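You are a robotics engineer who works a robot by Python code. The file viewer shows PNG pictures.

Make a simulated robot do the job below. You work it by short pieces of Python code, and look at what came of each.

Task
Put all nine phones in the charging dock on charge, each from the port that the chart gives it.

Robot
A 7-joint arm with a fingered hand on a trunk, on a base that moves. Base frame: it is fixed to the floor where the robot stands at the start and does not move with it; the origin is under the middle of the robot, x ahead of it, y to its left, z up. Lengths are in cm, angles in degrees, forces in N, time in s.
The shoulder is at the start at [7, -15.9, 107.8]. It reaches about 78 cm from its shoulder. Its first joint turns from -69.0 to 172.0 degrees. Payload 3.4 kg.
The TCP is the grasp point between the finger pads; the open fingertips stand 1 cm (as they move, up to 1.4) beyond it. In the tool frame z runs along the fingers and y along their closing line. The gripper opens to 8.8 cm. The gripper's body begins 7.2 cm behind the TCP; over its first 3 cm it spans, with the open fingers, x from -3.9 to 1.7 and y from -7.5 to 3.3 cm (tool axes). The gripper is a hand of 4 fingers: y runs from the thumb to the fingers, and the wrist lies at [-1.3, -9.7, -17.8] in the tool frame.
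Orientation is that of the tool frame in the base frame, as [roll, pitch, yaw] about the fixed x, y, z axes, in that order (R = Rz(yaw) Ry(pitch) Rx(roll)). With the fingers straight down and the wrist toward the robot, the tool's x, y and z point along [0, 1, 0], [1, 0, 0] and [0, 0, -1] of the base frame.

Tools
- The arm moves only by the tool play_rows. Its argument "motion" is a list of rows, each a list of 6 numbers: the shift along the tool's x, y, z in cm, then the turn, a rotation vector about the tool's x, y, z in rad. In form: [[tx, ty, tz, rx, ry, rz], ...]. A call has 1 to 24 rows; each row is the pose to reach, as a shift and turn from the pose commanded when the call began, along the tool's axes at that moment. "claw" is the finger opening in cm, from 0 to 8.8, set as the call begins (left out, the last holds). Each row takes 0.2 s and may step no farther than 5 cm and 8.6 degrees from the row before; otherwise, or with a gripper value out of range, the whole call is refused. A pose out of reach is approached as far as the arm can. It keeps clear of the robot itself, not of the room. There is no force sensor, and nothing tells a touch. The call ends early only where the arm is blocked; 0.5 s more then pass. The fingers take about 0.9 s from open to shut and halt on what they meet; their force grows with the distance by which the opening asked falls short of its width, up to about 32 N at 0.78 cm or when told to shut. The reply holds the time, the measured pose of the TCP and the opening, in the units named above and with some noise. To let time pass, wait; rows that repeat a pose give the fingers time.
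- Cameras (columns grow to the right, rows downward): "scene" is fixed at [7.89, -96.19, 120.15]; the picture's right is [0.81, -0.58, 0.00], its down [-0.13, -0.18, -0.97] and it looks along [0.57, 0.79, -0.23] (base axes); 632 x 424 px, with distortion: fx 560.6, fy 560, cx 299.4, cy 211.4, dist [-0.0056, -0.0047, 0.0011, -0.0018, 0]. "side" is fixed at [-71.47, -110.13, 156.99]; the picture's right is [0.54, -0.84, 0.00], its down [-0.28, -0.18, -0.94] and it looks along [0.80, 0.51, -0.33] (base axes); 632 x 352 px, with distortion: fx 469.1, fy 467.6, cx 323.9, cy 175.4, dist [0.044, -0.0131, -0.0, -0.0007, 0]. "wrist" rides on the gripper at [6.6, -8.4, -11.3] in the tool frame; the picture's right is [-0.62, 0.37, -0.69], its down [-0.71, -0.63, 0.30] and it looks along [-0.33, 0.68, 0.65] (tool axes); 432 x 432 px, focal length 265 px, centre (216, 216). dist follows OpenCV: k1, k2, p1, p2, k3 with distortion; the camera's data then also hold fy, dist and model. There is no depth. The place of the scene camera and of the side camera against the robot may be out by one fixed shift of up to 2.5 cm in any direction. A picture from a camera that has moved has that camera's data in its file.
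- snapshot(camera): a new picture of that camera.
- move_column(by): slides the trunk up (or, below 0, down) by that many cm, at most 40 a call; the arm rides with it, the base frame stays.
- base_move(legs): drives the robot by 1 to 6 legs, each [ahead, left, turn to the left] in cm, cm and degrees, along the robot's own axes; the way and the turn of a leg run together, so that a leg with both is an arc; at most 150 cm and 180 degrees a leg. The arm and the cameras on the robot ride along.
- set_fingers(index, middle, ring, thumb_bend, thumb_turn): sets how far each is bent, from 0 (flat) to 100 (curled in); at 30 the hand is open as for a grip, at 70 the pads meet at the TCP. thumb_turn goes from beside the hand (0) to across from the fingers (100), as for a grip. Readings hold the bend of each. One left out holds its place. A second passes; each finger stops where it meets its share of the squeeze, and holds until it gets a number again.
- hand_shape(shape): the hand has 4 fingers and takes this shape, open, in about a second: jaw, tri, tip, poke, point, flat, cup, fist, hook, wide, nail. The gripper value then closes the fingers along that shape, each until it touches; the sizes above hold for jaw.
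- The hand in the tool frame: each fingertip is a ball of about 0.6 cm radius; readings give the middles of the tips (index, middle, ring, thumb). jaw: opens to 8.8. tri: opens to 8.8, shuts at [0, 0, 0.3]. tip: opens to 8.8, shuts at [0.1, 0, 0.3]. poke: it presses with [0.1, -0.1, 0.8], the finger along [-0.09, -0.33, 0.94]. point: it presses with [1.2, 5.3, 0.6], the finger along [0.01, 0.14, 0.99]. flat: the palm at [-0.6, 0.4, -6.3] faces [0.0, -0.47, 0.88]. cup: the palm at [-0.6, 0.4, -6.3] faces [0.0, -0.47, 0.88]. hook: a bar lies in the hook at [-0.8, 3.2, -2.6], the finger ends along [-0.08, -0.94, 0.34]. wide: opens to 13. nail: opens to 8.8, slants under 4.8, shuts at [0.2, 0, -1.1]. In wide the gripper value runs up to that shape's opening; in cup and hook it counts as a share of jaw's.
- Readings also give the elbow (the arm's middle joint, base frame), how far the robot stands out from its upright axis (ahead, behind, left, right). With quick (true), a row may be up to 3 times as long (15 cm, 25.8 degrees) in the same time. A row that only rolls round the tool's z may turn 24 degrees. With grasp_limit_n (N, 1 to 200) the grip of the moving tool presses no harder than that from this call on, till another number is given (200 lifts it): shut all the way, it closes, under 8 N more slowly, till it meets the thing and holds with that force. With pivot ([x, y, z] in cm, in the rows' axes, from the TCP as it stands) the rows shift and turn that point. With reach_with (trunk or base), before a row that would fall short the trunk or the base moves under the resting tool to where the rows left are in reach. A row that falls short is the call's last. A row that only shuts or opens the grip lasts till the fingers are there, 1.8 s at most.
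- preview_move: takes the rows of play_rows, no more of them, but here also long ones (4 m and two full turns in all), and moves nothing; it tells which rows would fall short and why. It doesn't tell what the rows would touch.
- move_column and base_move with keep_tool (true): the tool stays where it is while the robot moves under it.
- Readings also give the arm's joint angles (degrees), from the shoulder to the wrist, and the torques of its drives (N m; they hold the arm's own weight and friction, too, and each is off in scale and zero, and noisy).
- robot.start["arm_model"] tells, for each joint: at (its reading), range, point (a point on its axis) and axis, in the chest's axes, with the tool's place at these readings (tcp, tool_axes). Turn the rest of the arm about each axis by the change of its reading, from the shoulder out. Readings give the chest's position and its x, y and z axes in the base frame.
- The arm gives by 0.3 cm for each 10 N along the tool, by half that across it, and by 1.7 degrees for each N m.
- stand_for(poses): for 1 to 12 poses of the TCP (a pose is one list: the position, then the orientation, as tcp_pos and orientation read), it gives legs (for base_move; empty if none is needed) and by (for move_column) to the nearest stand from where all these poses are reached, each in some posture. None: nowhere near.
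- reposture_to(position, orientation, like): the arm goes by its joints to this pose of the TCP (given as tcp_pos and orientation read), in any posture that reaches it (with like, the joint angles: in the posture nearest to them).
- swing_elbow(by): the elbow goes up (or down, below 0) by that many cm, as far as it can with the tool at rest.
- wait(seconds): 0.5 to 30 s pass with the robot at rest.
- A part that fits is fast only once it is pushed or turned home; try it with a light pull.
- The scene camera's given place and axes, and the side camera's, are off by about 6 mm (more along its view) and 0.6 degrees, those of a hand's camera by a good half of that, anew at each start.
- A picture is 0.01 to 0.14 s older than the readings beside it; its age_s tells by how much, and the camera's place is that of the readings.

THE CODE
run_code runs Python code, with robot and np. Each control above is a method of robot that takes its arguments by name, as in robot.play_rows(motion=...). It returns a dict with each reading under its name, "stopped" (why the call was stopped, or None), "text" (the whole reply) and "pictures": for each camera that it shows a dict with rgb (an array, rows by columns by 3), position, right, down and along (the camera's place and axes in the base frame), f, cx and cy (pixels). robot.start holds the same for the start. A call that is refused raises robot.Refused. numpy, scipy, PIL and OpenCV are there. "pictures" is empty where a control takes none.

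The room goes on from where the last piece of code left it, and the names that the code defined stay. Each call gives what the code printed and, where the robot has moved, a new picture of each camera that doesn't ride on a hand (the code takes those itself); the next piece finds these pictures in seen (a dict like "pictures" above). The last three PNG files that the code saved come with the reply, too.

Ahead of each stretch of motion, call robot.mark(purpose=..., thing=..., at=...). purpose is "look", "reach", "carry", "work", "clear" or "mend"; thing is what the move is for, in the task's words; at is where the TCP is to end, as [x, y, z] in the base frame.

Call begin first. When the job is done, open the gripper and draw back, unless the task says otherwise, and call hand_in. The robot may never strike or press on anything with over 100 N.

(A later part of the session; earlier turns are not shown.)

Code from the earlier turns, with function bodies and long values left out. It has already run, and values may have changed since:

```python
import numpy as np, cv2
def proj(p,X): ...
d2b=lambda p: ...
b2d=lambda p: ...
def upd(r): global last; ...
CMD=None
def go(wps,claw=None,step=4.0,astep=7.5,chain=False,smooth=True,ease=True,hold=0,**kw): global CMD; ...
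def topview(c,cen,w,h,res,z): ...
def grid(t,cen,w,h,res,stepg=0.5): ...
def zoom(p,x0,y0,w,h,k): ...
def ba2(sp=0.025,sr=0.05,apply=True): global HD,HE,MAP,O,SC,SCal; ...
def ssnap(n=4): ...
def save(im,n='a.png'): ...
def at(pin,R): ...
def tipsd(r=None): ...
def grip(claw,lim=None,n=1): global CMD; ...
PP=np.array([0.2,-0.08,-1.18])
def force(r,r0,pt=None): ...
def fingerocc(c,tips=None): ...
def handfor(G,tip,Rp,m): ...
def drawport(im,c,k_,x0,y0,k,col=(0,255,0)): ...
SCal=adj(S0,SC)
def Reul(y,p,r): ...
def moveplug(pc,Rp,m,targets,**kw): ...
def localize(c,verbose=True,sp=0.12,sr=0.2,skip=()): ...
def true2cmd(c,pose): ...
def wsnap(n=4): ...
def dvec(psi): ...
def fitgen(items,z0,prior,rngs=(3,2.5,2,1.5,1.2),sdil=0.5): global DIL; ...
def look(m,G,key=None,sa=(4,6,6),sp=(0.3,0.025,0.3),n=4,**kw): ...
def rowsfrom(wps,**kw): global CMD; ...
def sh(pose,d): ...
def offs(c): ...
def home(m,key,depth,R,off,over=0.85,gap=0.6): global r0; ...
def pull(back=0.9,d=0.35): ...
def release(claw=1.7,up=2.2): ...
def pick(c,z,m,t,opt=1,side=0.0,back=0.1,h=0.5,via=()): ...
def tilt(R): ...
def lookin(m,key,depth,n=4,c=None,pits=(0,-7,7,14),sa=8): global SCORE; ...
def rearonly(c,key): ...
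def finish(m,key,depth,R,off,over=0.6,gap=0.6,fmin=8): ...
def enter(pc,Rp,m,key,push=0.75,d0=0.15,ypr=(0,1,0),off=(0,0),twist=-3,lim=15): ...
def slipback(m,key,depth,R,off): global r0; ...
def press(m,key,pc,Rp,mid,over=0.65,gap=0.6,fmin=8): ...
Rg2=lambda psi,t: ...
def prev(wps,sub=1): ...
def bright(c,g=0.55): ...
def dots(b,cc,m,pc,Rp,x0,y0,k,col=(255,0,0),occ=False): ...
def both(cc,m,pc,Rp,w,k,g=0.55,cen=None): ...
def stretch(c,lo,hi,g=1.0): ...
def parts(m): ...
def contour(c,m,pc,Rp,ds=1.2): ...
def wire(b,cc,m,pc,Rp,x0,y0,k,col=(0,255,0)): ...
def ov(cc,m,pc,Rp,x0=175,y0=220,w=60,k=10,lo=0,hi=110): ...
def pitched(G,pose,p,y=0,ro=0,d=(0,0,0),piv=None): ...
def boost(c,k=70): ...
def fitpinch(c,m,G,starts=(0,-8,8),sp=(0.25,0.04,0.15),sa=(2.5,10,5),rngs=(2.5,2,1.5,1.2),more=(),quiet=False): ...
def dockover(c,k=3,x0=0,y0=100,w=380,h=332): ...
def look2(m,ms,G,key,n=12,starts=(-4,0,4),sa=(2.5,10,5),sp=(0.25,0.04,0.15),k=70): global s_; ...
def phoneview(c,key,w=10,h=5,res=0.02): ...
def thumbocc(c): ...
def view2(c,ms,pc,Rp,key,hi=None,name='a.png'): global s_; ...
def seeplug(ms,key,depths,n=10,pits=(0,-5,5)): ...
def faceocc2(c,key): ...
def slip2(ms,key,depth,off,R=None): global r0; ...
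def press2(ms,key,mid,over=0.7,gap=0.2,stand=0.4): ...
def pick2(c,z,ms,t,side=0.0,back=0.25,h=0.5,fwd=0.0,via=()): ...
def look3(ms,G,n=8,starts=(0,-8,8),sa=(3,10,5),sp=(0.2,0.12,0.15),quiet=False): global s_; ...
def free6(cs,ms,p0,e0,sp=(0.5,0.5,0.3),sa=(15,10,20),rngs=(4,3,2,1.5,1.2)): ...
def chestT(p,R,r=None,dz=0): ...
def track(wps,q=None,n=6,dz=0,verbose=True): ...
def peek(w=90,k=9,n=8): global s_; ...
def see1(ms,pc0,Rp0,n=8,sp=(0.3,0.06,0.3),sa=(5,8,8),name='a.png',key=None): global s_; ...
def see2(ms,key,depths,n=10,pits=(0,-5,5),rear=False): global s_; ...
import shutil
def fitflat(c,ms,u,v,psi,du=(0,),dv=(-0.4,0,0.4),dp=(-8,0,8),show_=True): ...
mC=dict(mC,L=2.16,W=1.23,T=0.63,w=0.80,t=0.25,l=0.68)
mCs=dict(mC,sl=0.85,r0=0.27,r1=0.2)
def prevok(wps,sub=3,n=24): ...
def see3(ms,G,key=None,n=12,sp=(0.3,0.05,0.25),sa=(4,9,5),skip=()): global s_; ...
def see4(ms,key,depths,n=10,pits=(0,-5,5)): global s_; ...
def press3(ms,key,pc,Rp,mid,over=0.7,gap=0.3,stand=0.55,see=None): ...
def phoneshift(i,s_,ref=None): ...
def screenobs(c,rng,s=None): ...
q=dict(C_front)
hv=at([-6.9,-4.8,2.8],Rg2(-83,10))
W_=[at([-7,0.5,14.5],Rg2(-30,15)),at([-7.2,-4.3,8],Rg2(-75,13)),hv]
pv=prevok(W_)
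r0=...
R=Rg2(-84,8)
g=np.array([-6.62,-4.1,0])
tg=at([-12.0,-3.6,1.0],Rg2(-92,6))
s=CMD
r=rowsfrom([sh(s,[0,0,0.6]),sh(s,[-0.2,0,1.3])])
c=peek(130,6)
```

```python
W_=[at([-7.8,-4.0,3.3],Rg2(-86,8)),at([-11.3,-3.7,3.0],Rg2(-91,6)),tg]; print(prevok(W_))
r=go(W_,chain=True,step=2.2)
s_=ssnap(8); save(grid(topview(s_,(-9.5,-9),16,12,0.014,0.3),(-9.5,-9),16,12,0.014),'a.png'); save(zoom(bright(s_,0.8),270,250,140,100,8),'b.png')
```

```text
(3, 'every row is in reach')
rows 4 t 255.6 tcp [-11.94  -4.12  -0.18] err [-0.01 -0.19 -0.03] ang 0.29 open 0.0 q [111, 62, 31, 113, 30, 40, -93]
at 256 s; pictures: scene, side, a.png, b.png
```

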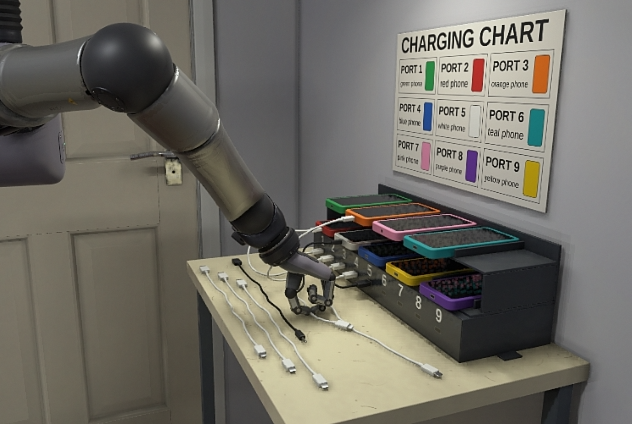

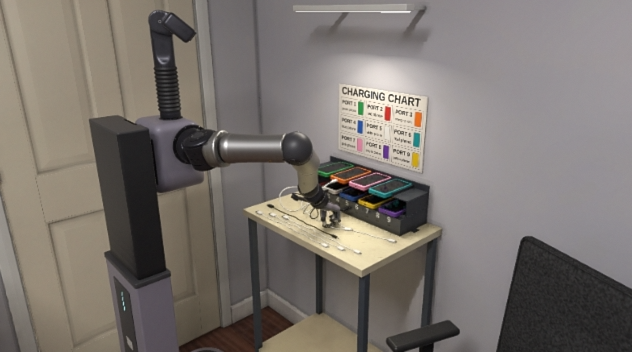

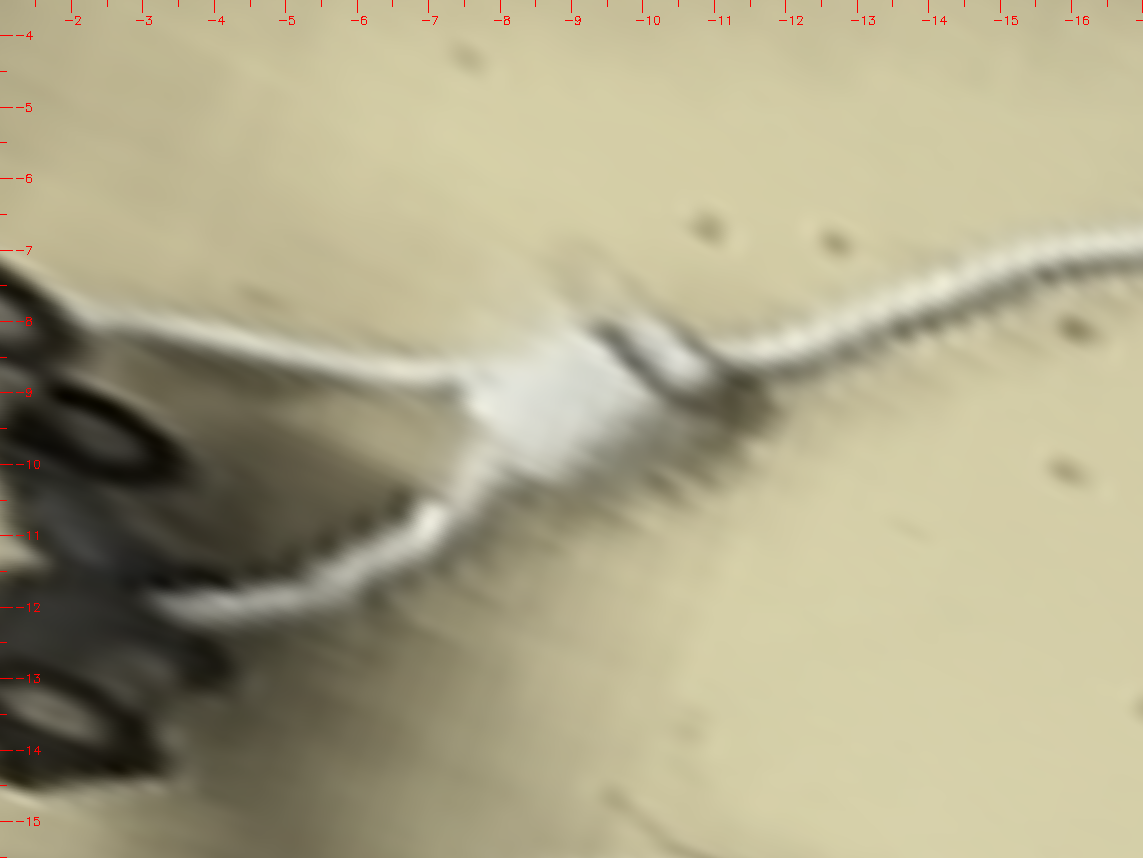

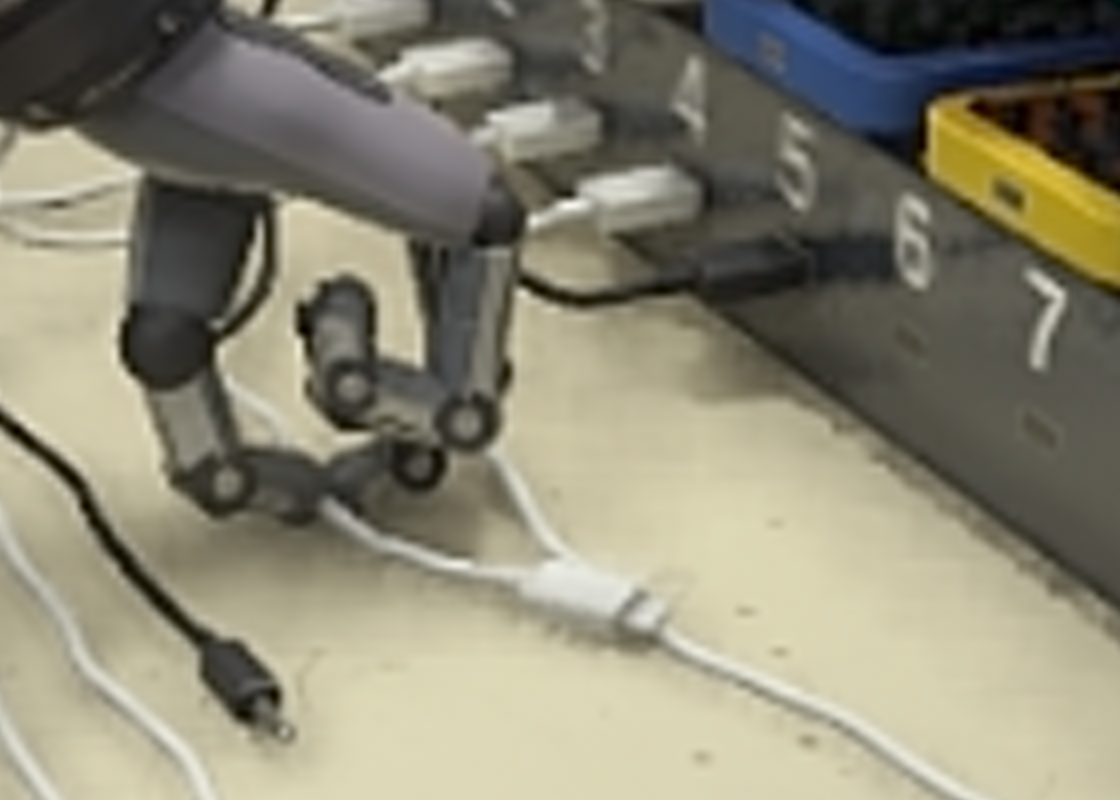

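```python
r=go([at([-14.2,-2.8,1.3],Rg2(-80,6))],chain=True,step=1.2)
s_=ssnap(8); save(grid(topview(s_,(-10.5,-8),16,12,0.014,0.3),(-10.5,-8),16,12,0.014),'b.png')
hv=at([-12.0,-7.8,2.7],Rg2(-58,8))
robot.mark(purpose='reach',thing='small plug of the cable from port 1',at=[float(x) for x in hv[0]])
s=CMD; rowsfrom([s,s],claw=2.1)
r0=go([at([-14.0,-3.5,2.4],Rg2(-76,7)),hv],chain=True,step=2.0,hold=1)
c=localize(wsnap(8),sr=0.3); boost(c,80); c['occ']=[thumbocc(c)]
s_=ssnap(8); save(np.vstack([grid(topview(q_,(-11.5,-8),12,8,0.014,0.3),(-11.5,-8),12,8,0.014) for q_ in(c,s_)]),'c.png'); save(zoom(c,0,0,432,432,2))
```

```text
rows 2 t 257.2 tcp [-14.19  -2.93   0.11] err [-0.12  0.18 -0.04] ang 0.34 open 0.0 q [114, 67, 27, 117, 28, 34, -104]
rows 5 t 259.8 tcp [-11.81  -8.16   1.54] err [-0.07 -0.09 -0.02] ang 0.45 open 2.15 q [129, 56, 5, 103, 40, 0, -126]
loc: tcp shift [-0.01  0.09 -0.03] rot [-0.14  0.08  0.04] sd [0.1  0.1  0.11] {'P5': 0.0, 'n5': 0.3} edges 0
at 260 s; pictures: scene, side, b.png, c.png, a.png
```

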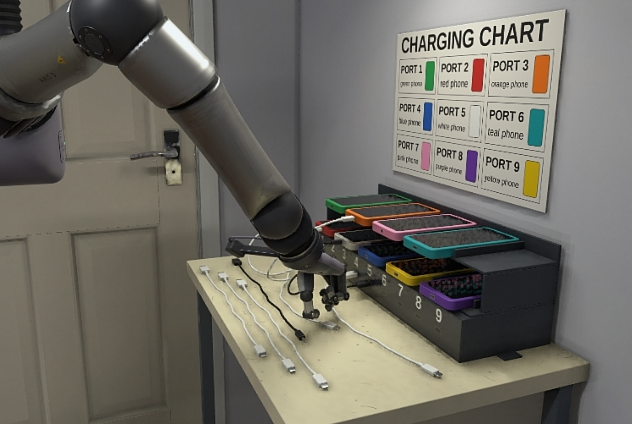

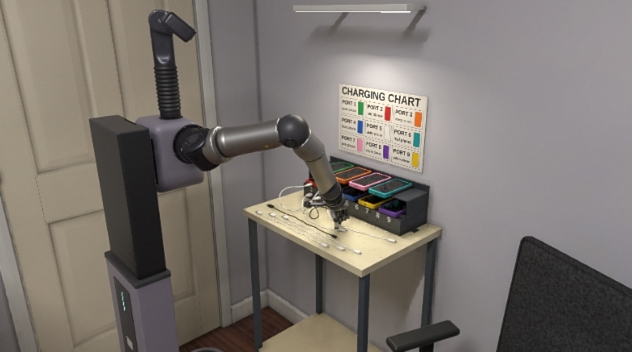

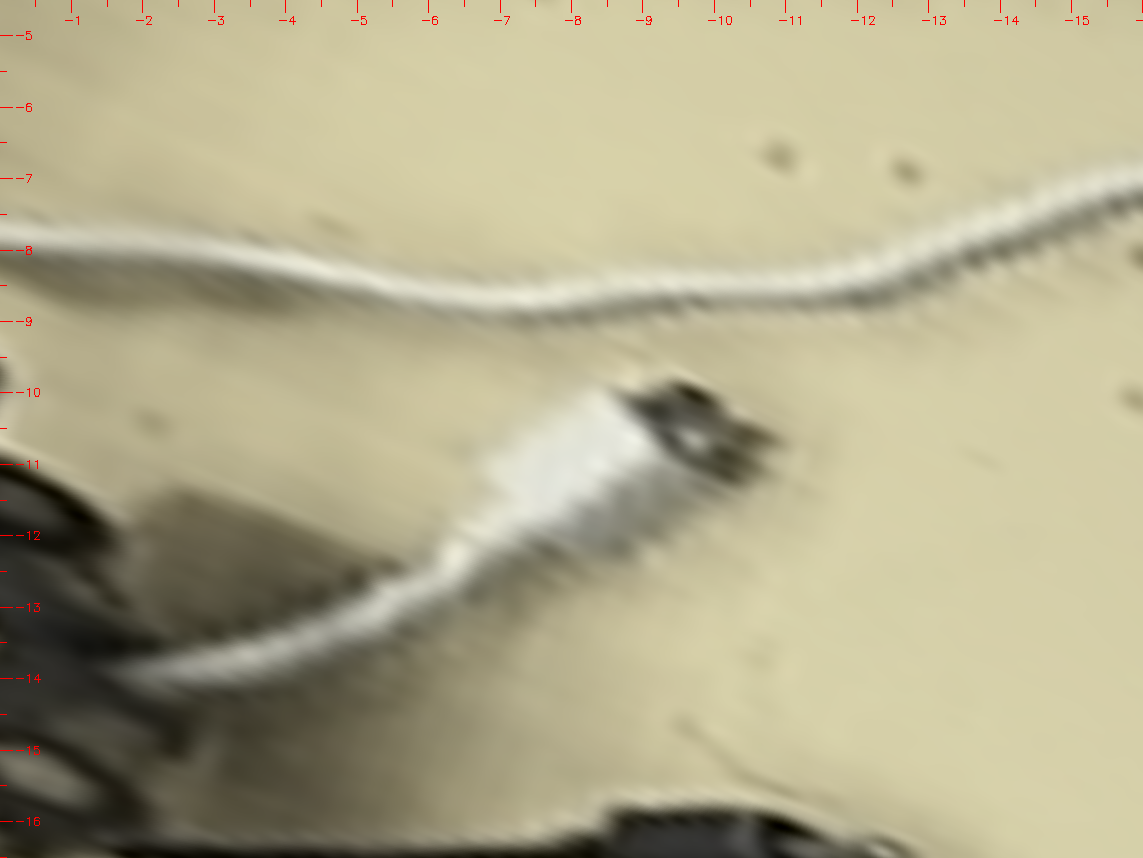

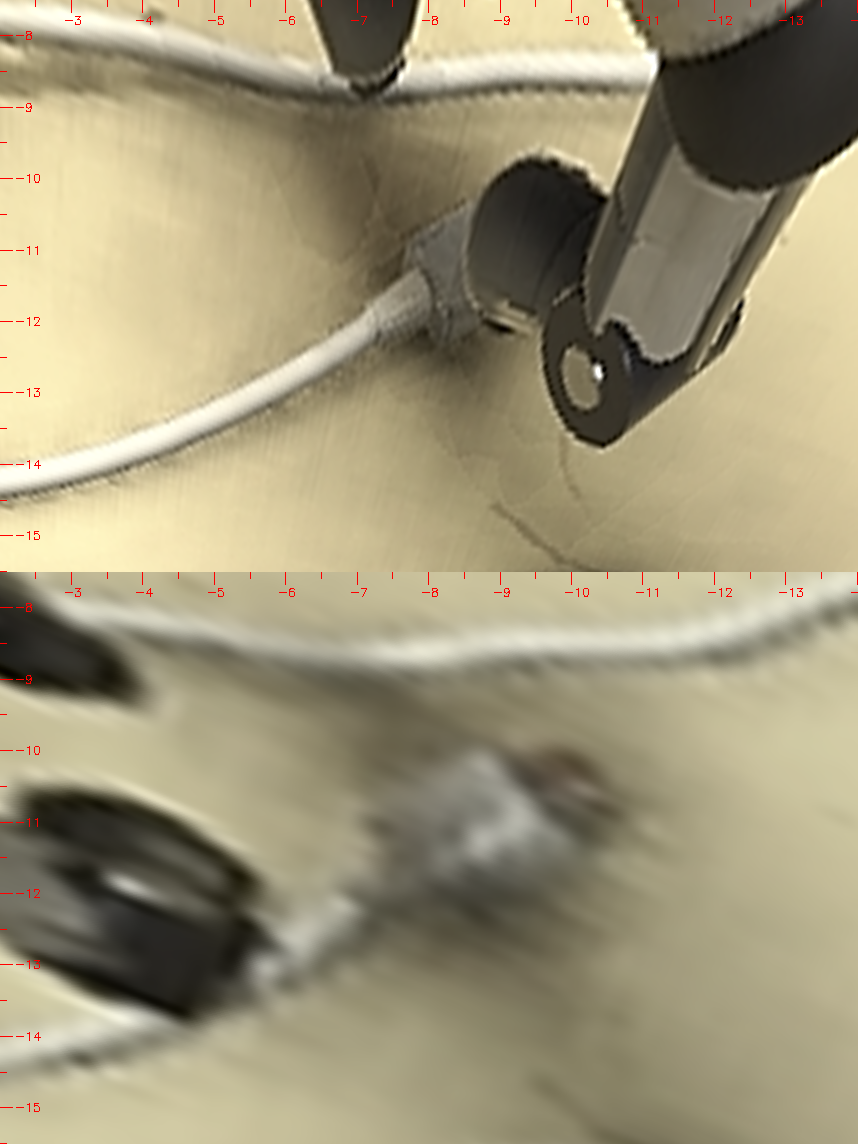

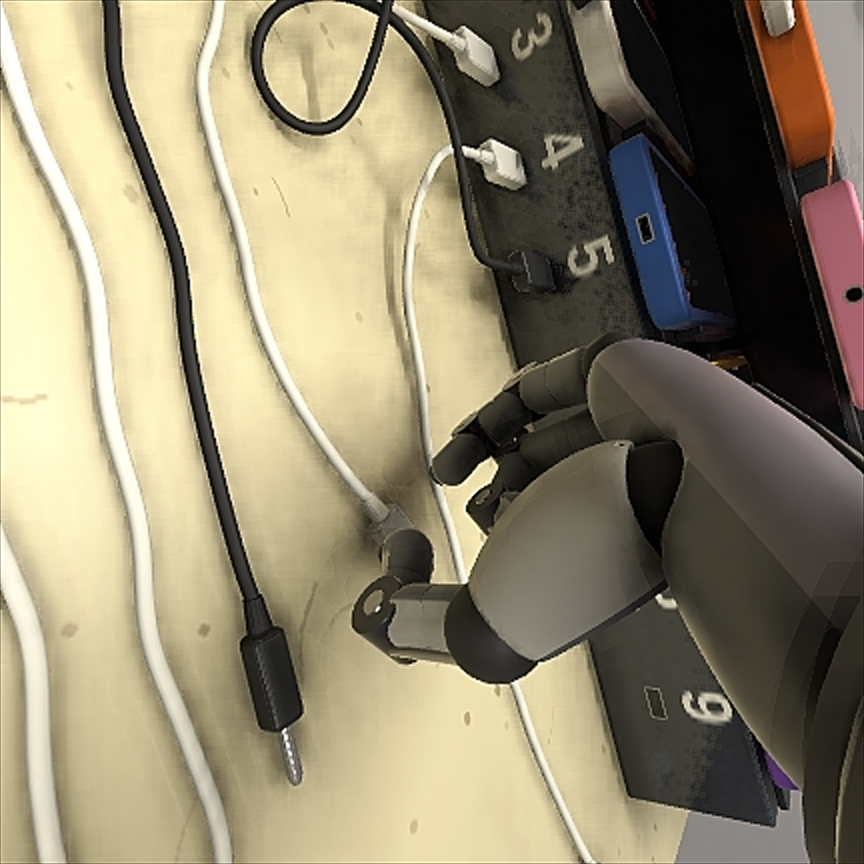

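```python
z=fitflat(c,mCs,-11.1,-8.85,-57,dv=(-0.2,0,0.2),dp=(-5,0,5)); shutil.copy('a.png','b.png')
assert np.hypot(z[0]+11.1,z[1]+8.85)<0.5 and abs(z[2]+57)<9
c,pc,Rp,G=pick2(c,z,mCs,7,side=0.0,back=0.2,h=0.5)
x,R=c['pose']; mid=x+R@c['tips'][[0,3]].mean(0); print('pinch in plug frame',(mid-pc)@Rp)
```

```text
on table [-11.14  -8.81 -60.5 ] score 0.54
rows 3 t 260.8 tcp [-10.85  -9.05  -0.38] err [ 0.08 -0.15  0.22] ang 0.26 open 2.22 q [121, 57, 11, 98, 40, 1, -125]
down [[-9.58, -7.99, 0.72], [-12.47, -9.6, 0.79]] [ 1.91 -0.27  3.99]
grip t 262.0 None open 1.1 tips [0.3, 1.0, -1.12] [0.19, -1.21, -1.22] dock [[-10.23, -7.88, 0.59], [-12.11, -9.04, 0.7]]
[3.41 2.03 2.37]
loc: tcp shift [-0.01  0.01  0.03] rot [-0.17  0.   -0.15] sd [0.09 0.1  0.1 ] {'P5': 0.2, 'n4': 0.5, 'n5': 0.3} edges 0 
fit d [ 0.01 -0.06 -0.01  0.12  1.29 -0.13] sd [1.84 1.11 1.  ] rms 0.20 score 0.65
plug [-11.06  -8.78   0.33] [-60.63  -1.29   0.12] inhand [-0.06 -0.17 -0.79] tips mid [-11.18  -8.45   0.68]
pinch in plug frame [-0.35  0.06  0.33]
at 262 s; pictures: scene, side, b.png, a.png
```

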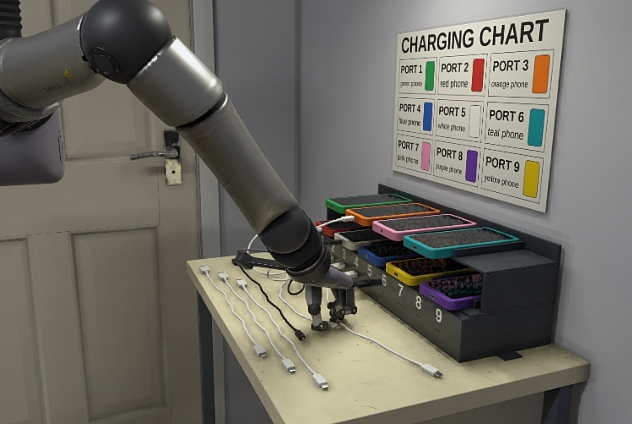

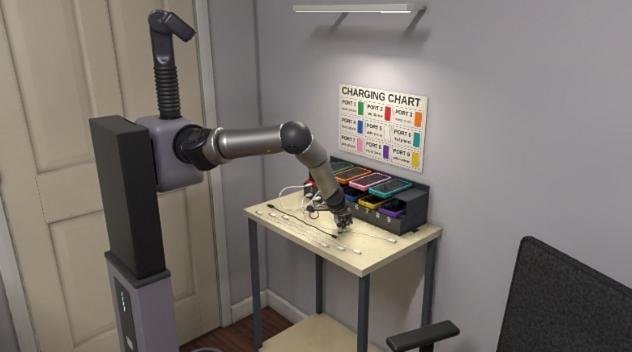

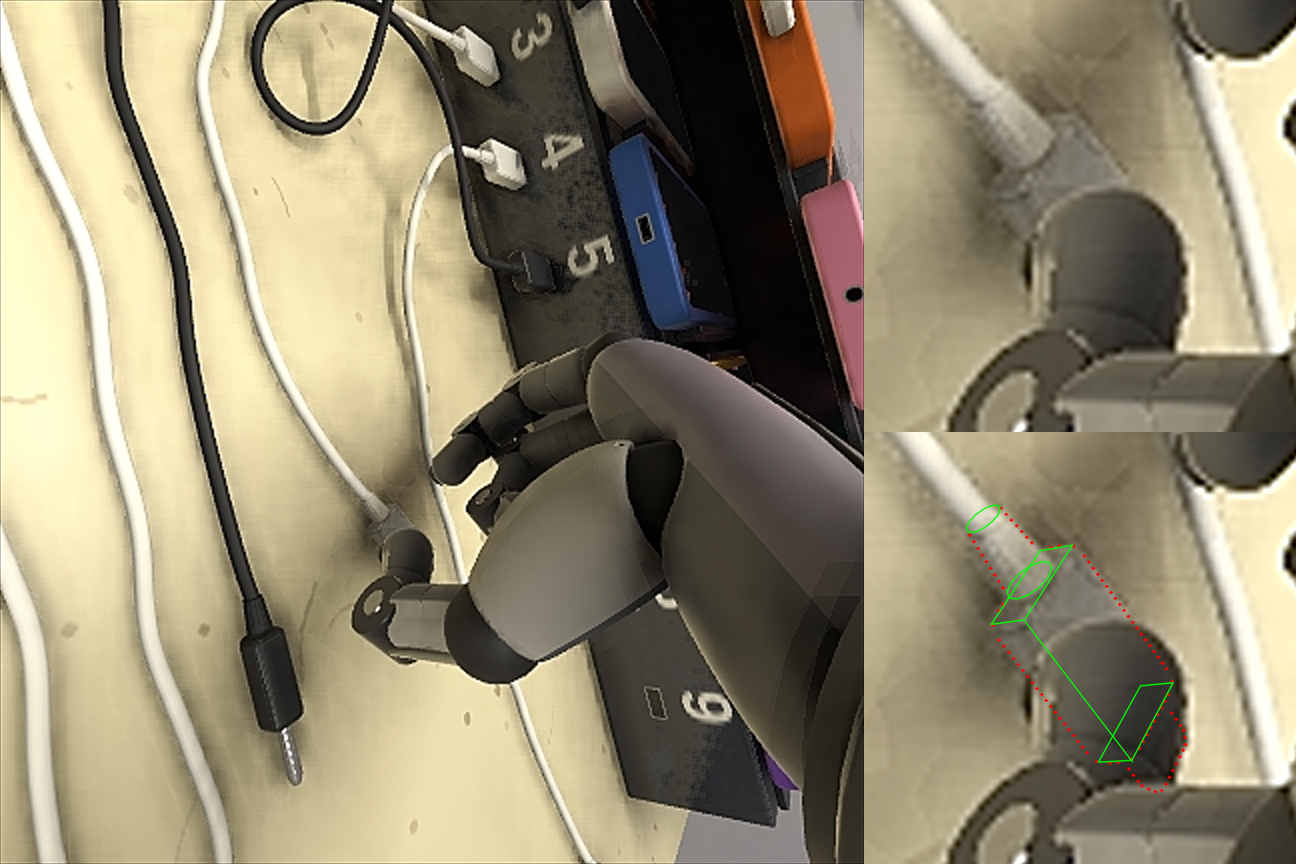

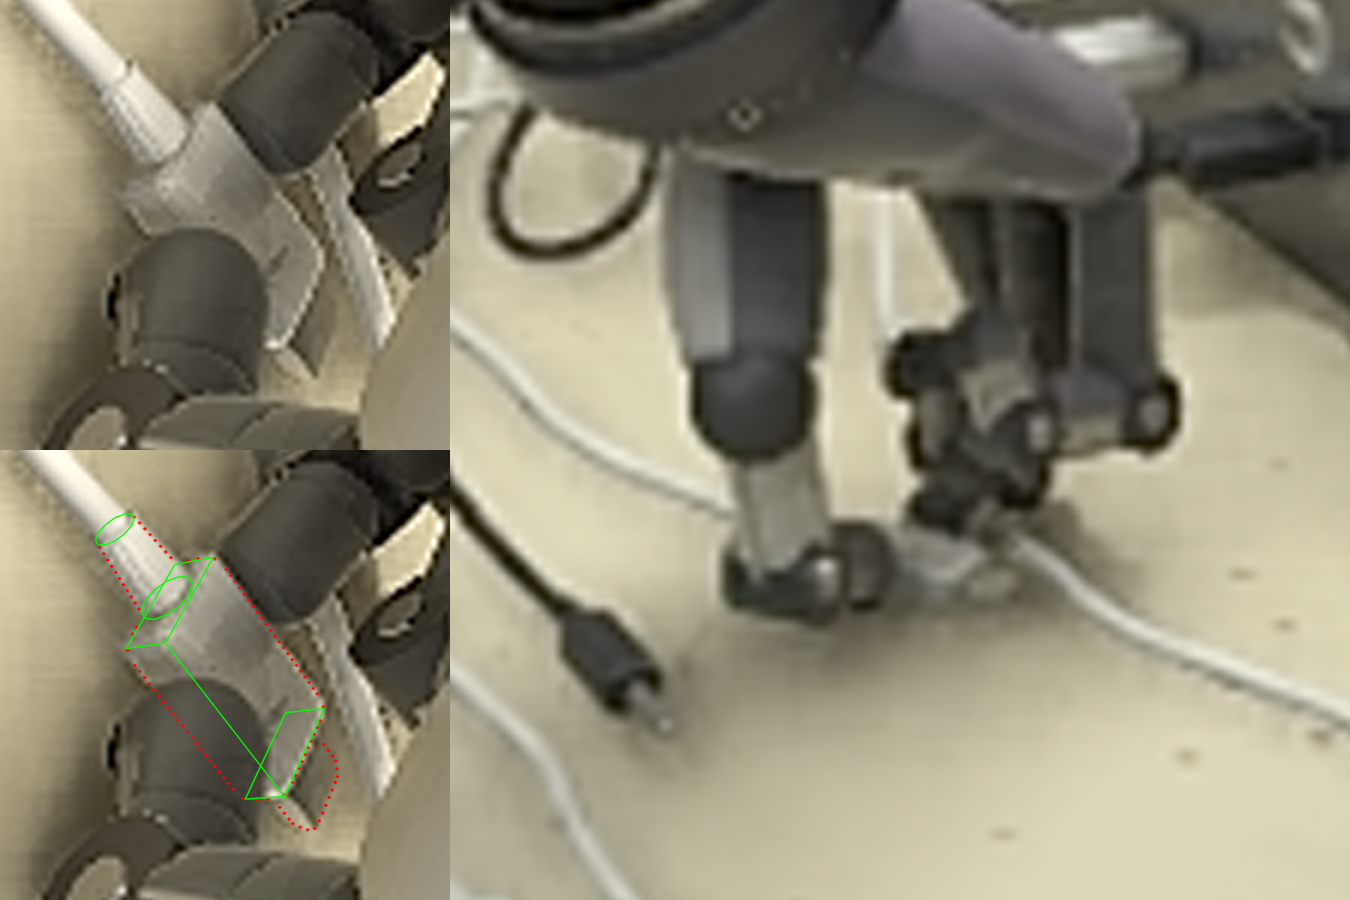

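```python
P=MAP['P2']; tg=handfor(G,P+[-1.8,0,0.05],Reul(0,-2,0),mC); print(b2d(tg[0]),tilt(tg[1]))
for uu in(-16,-18,-20): print(uu,proj(SCal,d2b([uu,8,4]))[0])
W_=[at([-18,-5,3.5],Rg2(-66,10)),at([-24.5,3.5,5],Rg2(-55,12)),at([-22,12.5,10],Rg2(-28,10)),at([-11,14.5,13.8],Rg2(-6,7)),tg]; pv=prevok(W_); print(pv); track(W_)
```

```text
[-4.17 14.54 12.18] 6.314988805247604
-16 [263.94 270.98]
-18 [252.69 272.42]
-20 [241.28 273.89]
(16, 'every row is in reach')
[-17.8  -5.3   2.4] [140  54  -8 123  -7  20 -73] err 0.00 worst 0.00 margin 21
[-24.2   3.2   3.9] [136  30 -11 142 -26  40 -47] err 0.00 worst 0.00 margin 2
[-21.6  12.4   8.9] [143  27   5 138 -39  16 -44] err 0.00 worst 0.00 margin 6
[-10.7  14.5  12.7] [113  49  52 103 -50 -38 -58] err 0.00 worst 0.00 margin 41
[-4.2 14.5 12.2] [102  39  63  79 -42 -51 -74] err 0.00 worst 0.00 margin 62
at 262 s; pictures: scene, side
```

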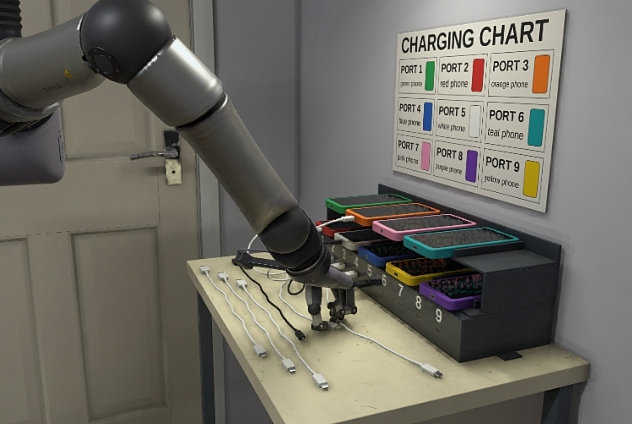

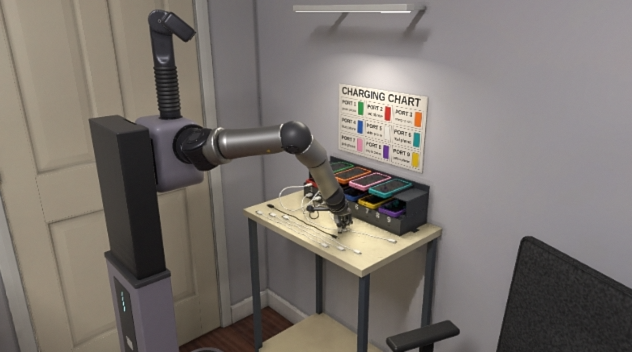

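```python
robot.mark(purpose='carry',thing='small plug to the green phone',at=[float(x) for x in tg[0]])
s=CMD; r=rowsfrom([sh(s,[0,0,0.7]),sh(s,[0,0,1.6])]); print(last['opening'],last['fingertips'][0],last['fingertips'][3])
if last['opening']>0.5:
    r0=go(W_[:3],chain=True,step=3.0,astep=6.5)
    c,pc,Rp,G2=see3(mCs,G,None,n=8); save(zoom(c,0,0,432,432,2),'b.png'); save(zoom(bright(s_,0.8),190,190,200,130,6),'c.png')
```

```text
0.8 [0.33, 0.89, -1.08] [0.22, -1.21, -1.05]
rows 11 t 266.0 tcp [-21.67  12.39   9.02] err [-0.06  0.01  0.15] ang 0.32 open 0.79 q [140, 47, 15, 138, 34, 14, -126]
loc: tcp shift [-0.  0.  0.] rot [0. 0. 0.] sd [0.12 0.12 0.12]  edges 0 
fit d [ 0.08 -0.   -0.08 -1.1  -2.54  2.1 ] sd [1.93 1.07 0.95] rms 0.26 score 0.64
tip [-20.16  11.48   9.85] ypr [-25.92   4.11  -1.05] pinch in plug frame [-0.46  0.02  0.42] dil -0.12 open 0.79
at 266 s; pictures: scene, side, a.png, b.png, c.png
```

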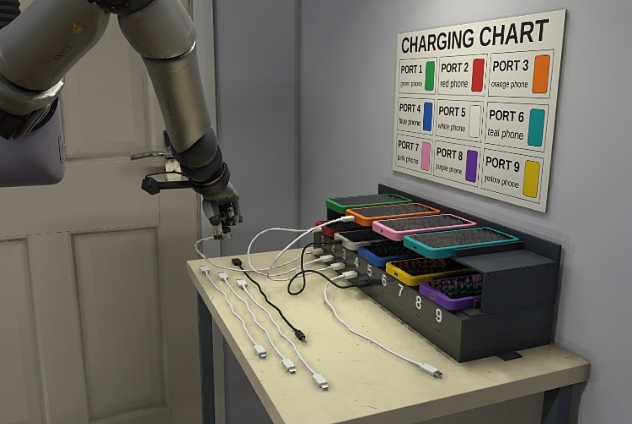

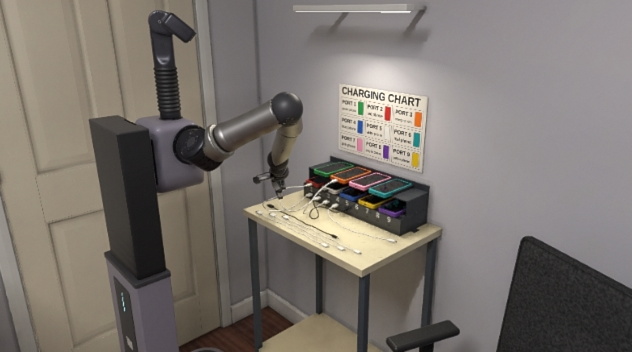

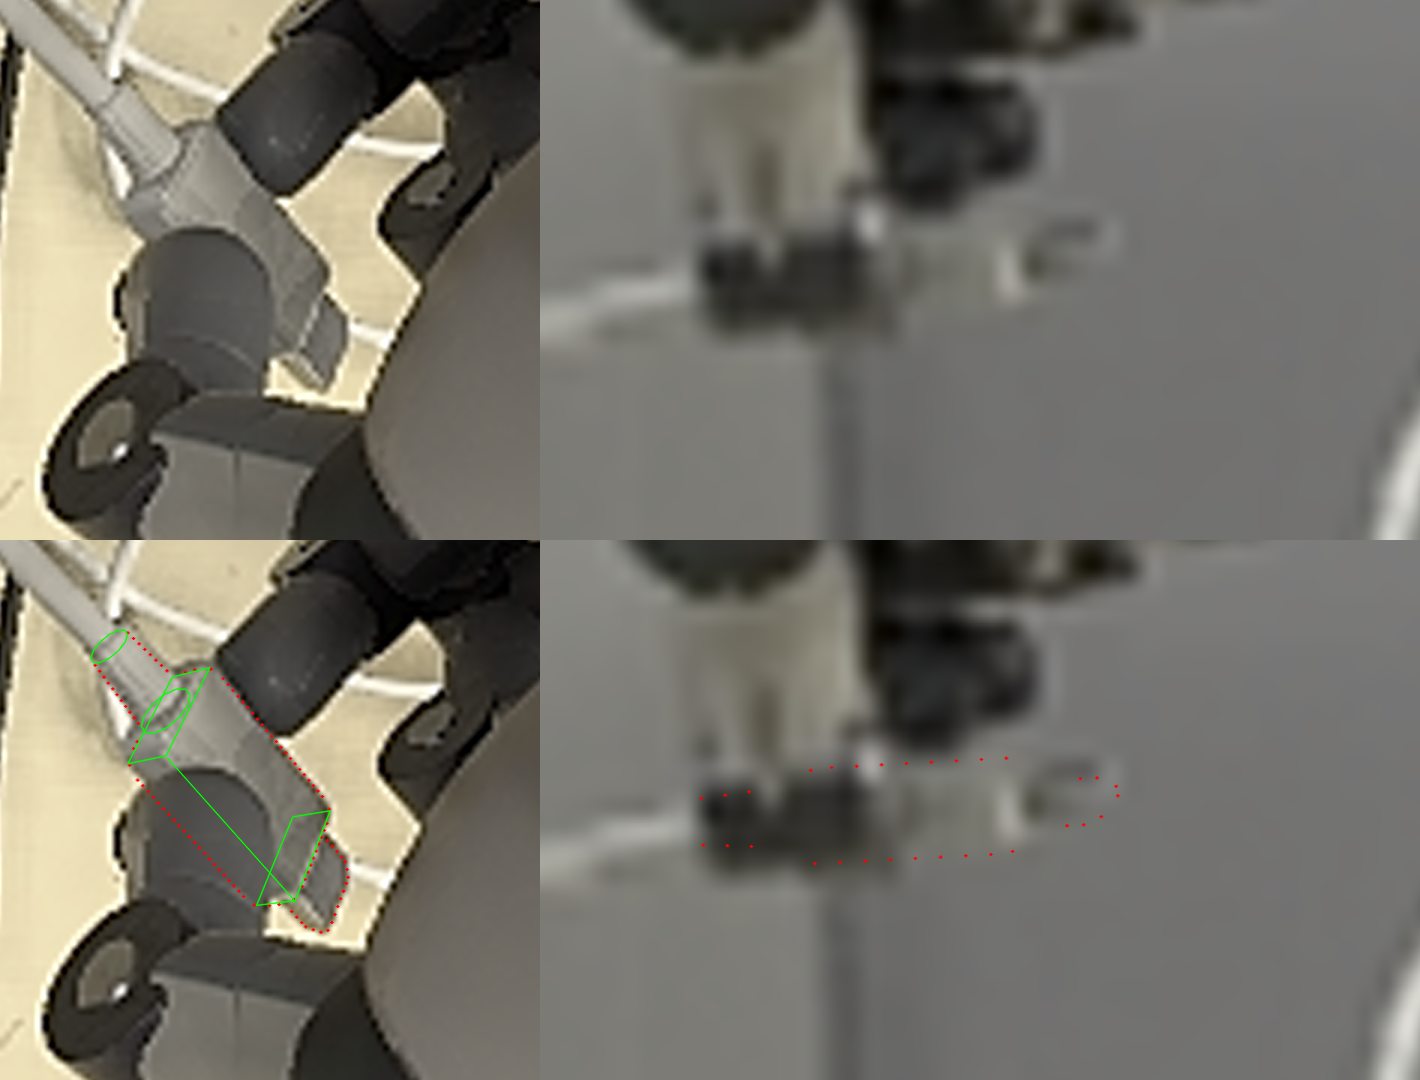

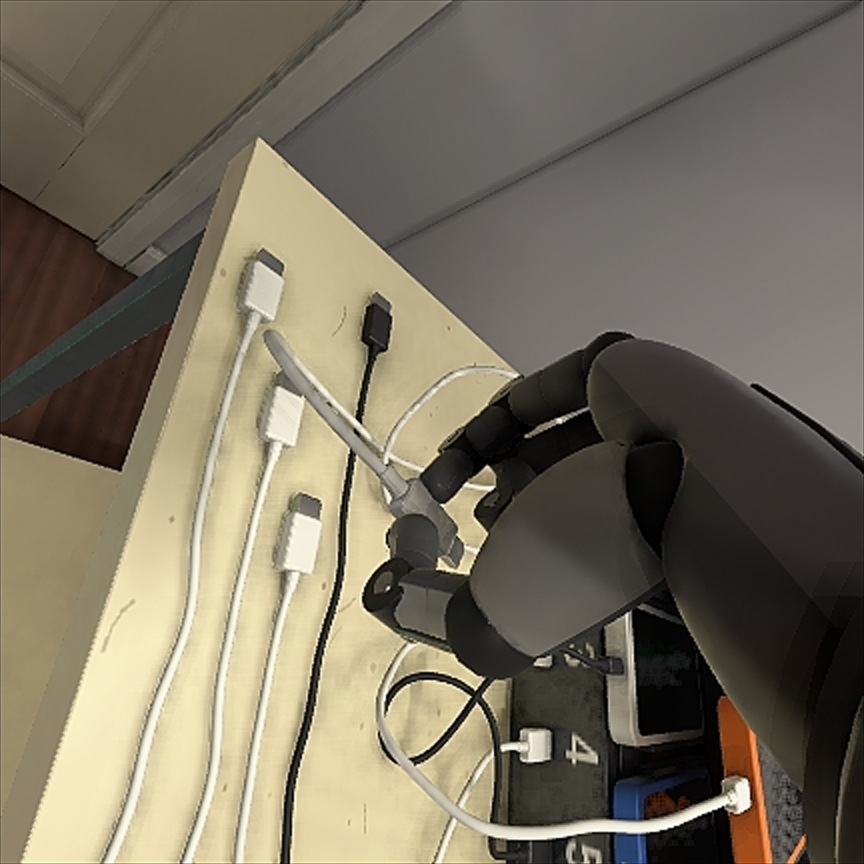

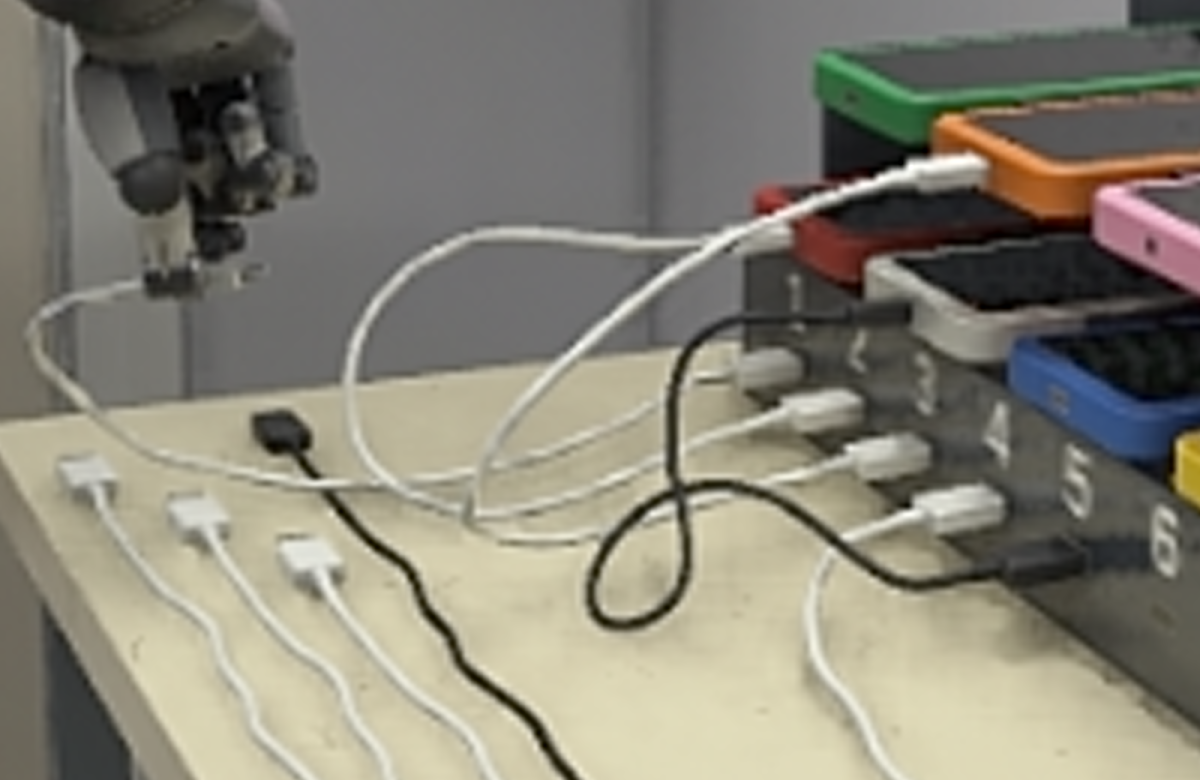

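```python
G=G2; tg=handfor(G,P+[-0.9,0,0.0],Reul(0,0,0),mC); print(b2d(tg[0]),tilt(tg[1]))
W2=[at([-11,14.5,13.6],Rg2(-8,5)),tg]; pv=prevok(W2); print(pv)
if pv[1].startswith('every'):
    r0=go(W2,chain=True,step=3.0,astep=6.5,hold=1)
    c,pc,Rp,G2=see3(mCs,G,'P2',n=16,skip=('P2',)); save(dockover(c,2,0,0,432,432),'b.png')
```

```text
[-3.35 14.55 12.16] 5.7542335635417965
(6, 'every row is in reach')
rows 8 t 268.1 tcp [-3.3  14.45 12.28] err [ 0.05 -0.09  0.12] ang 0.47 open 0.72 q [124, 11, 10, 77, 33, -48, -116]
loc: tcp shift [-0.1  -0.01 -0.14] rot [-0.11 -0.01 -0.11] sd [0.09 0.08 0.07] {'n2': 0.1, 'T24': 0.2, 'T16': 0.1} edges 12 0.06
fit d [-0.   -0.   -0.06 -0.61 -0.92  0.38] sd [2.01 0.93 0.81] rms 0.29 score 0.62
tip [-1.59 14.26 12.8 ] ypr [-0.04  0.66 -0.48] pinch in plug frame [-0.43  0.01  0.45] dil -0.05 open 0.72
at 268 s; pictures: scene, side, a.png, b.png
```

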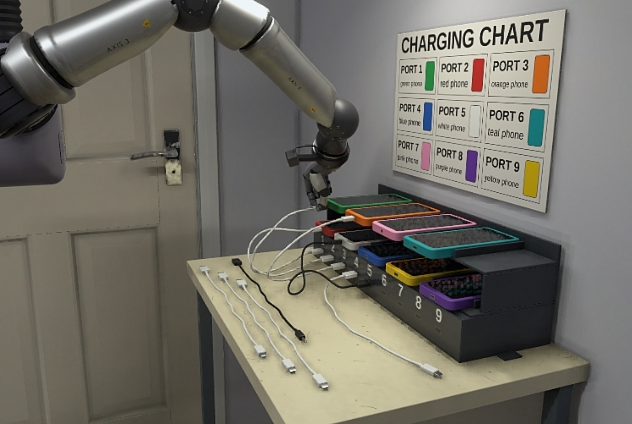

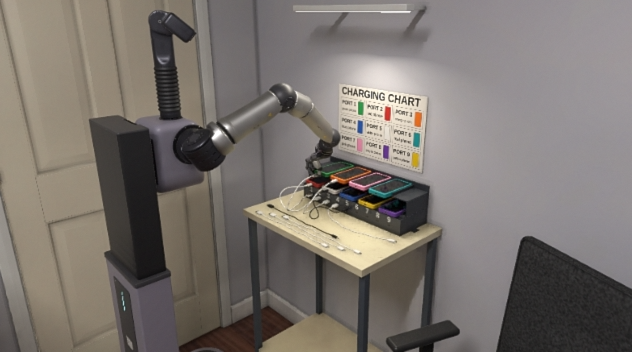

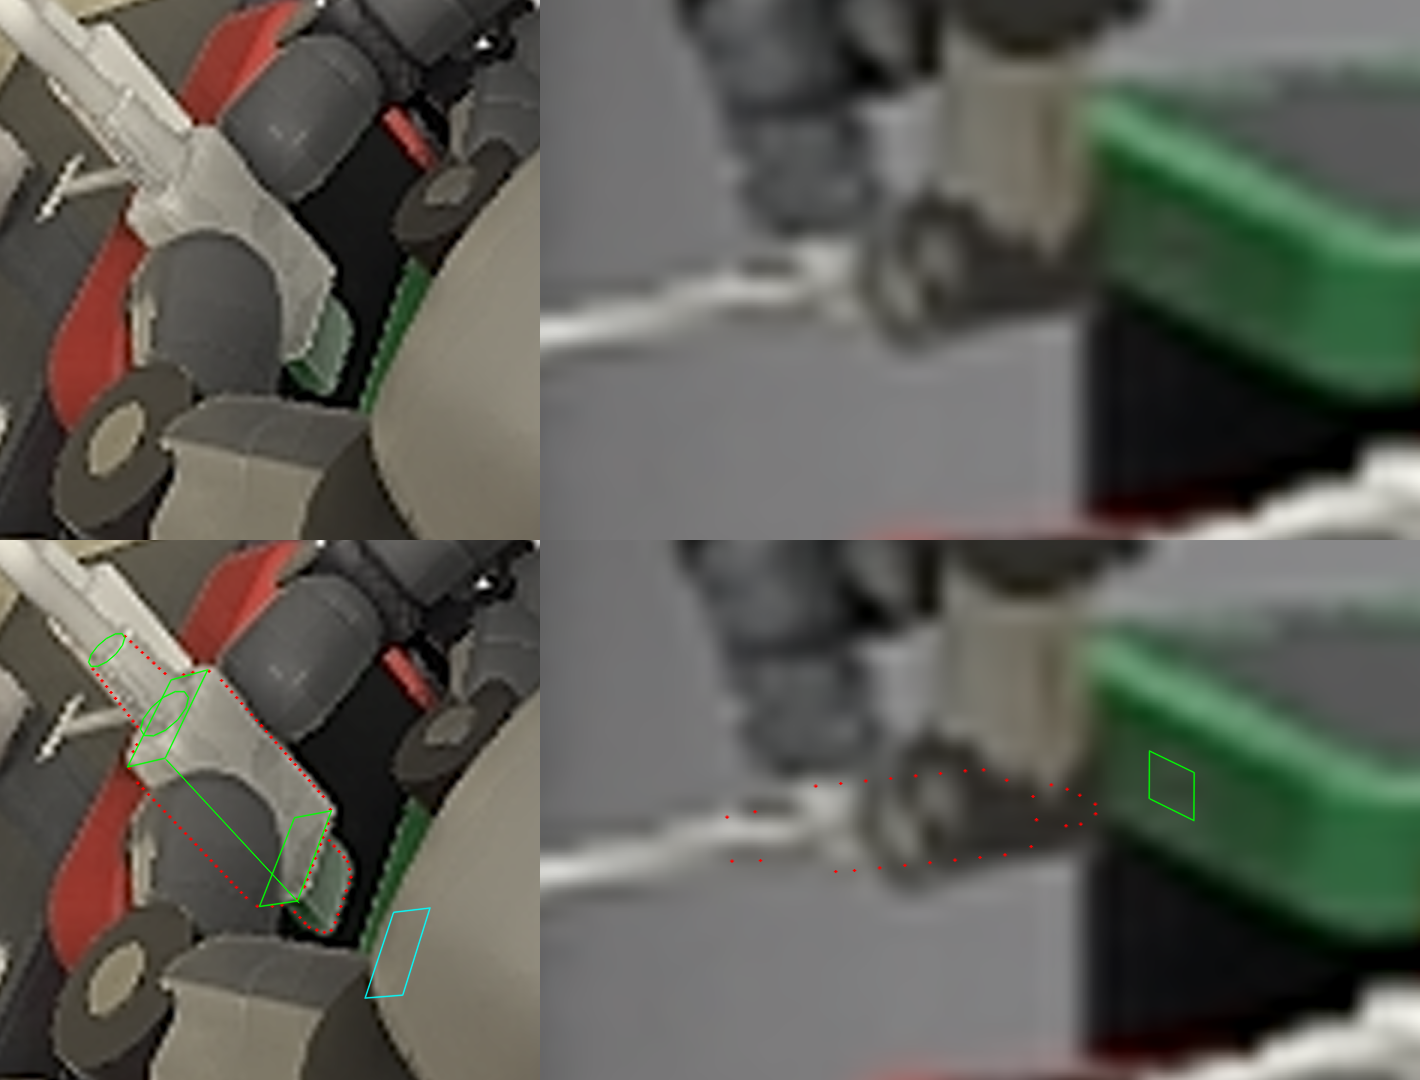

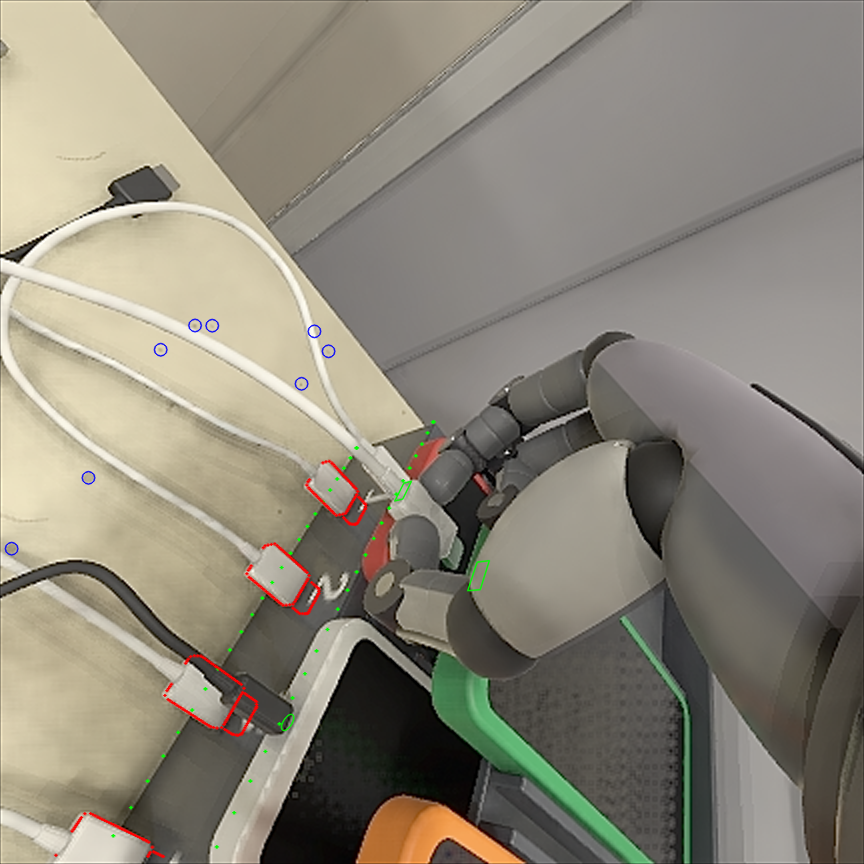

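```python
G=G2
robot.mark(purpose='work',thing='small plug into the green phone',at=[float(x) for x in handfor(G,P+[0.68,0,0],Reul(0,0,0),mC)[0]])
r0=moveplug(pc,Rp,mC,[(P+[-0.3,0,-0.04],Reul(0,0.5,0))],step=0.4,astep=3,hold=1)
c,pc,Rp,G2=see3(mCs,G,'P2',n=16,sp=(0.2,0.04,0.15),sa=(3,5,4),skip=('P2',))
uv=proj(c,d2b(P))[0]; x0,y0=int(uv[0]-18),int(uv[1]-20); a=zoom(stretch(c,0,160,0.8),x0,y0,36,36,20); b=dots(a.copy(),c,mCs,pc,Rp,x0,y0,20); drawport(b,c,'P2',x0,y0,20,(0,255,255)); save(np.hstack([a,b]),'b.png')
```

```text
rows 3 t 269.7 tcp [-2.79 14.5  12.21] err [-0.09 -0.16  0.02] ang 0.14 open 0.72 q [122, 11, 11, 74, 32, -50, -116]
loc: tcp shift [ 0.02  0.07 -0.03] rot [-0.09 -0.15 -0.03] sd [0.07 0.07 0.08] {'n2': 0.1, 'T24': 0.1, 'T16': 0.1} edges 12 0.04
fit d [-0.04  0.    0.03 -1.24 -3.63 -4.42] sd [1.69 1.16 1.04] rms 0.31 score 0.51
tip [-1.02 14.26 12.99] ypr [-3.99  4.61 -0.96] pinch in plug frame [-0.36 -0.03  0.44] dil 0.40 open 0.72
at 270 s; pictures: scene, side, a.png, b.png
```

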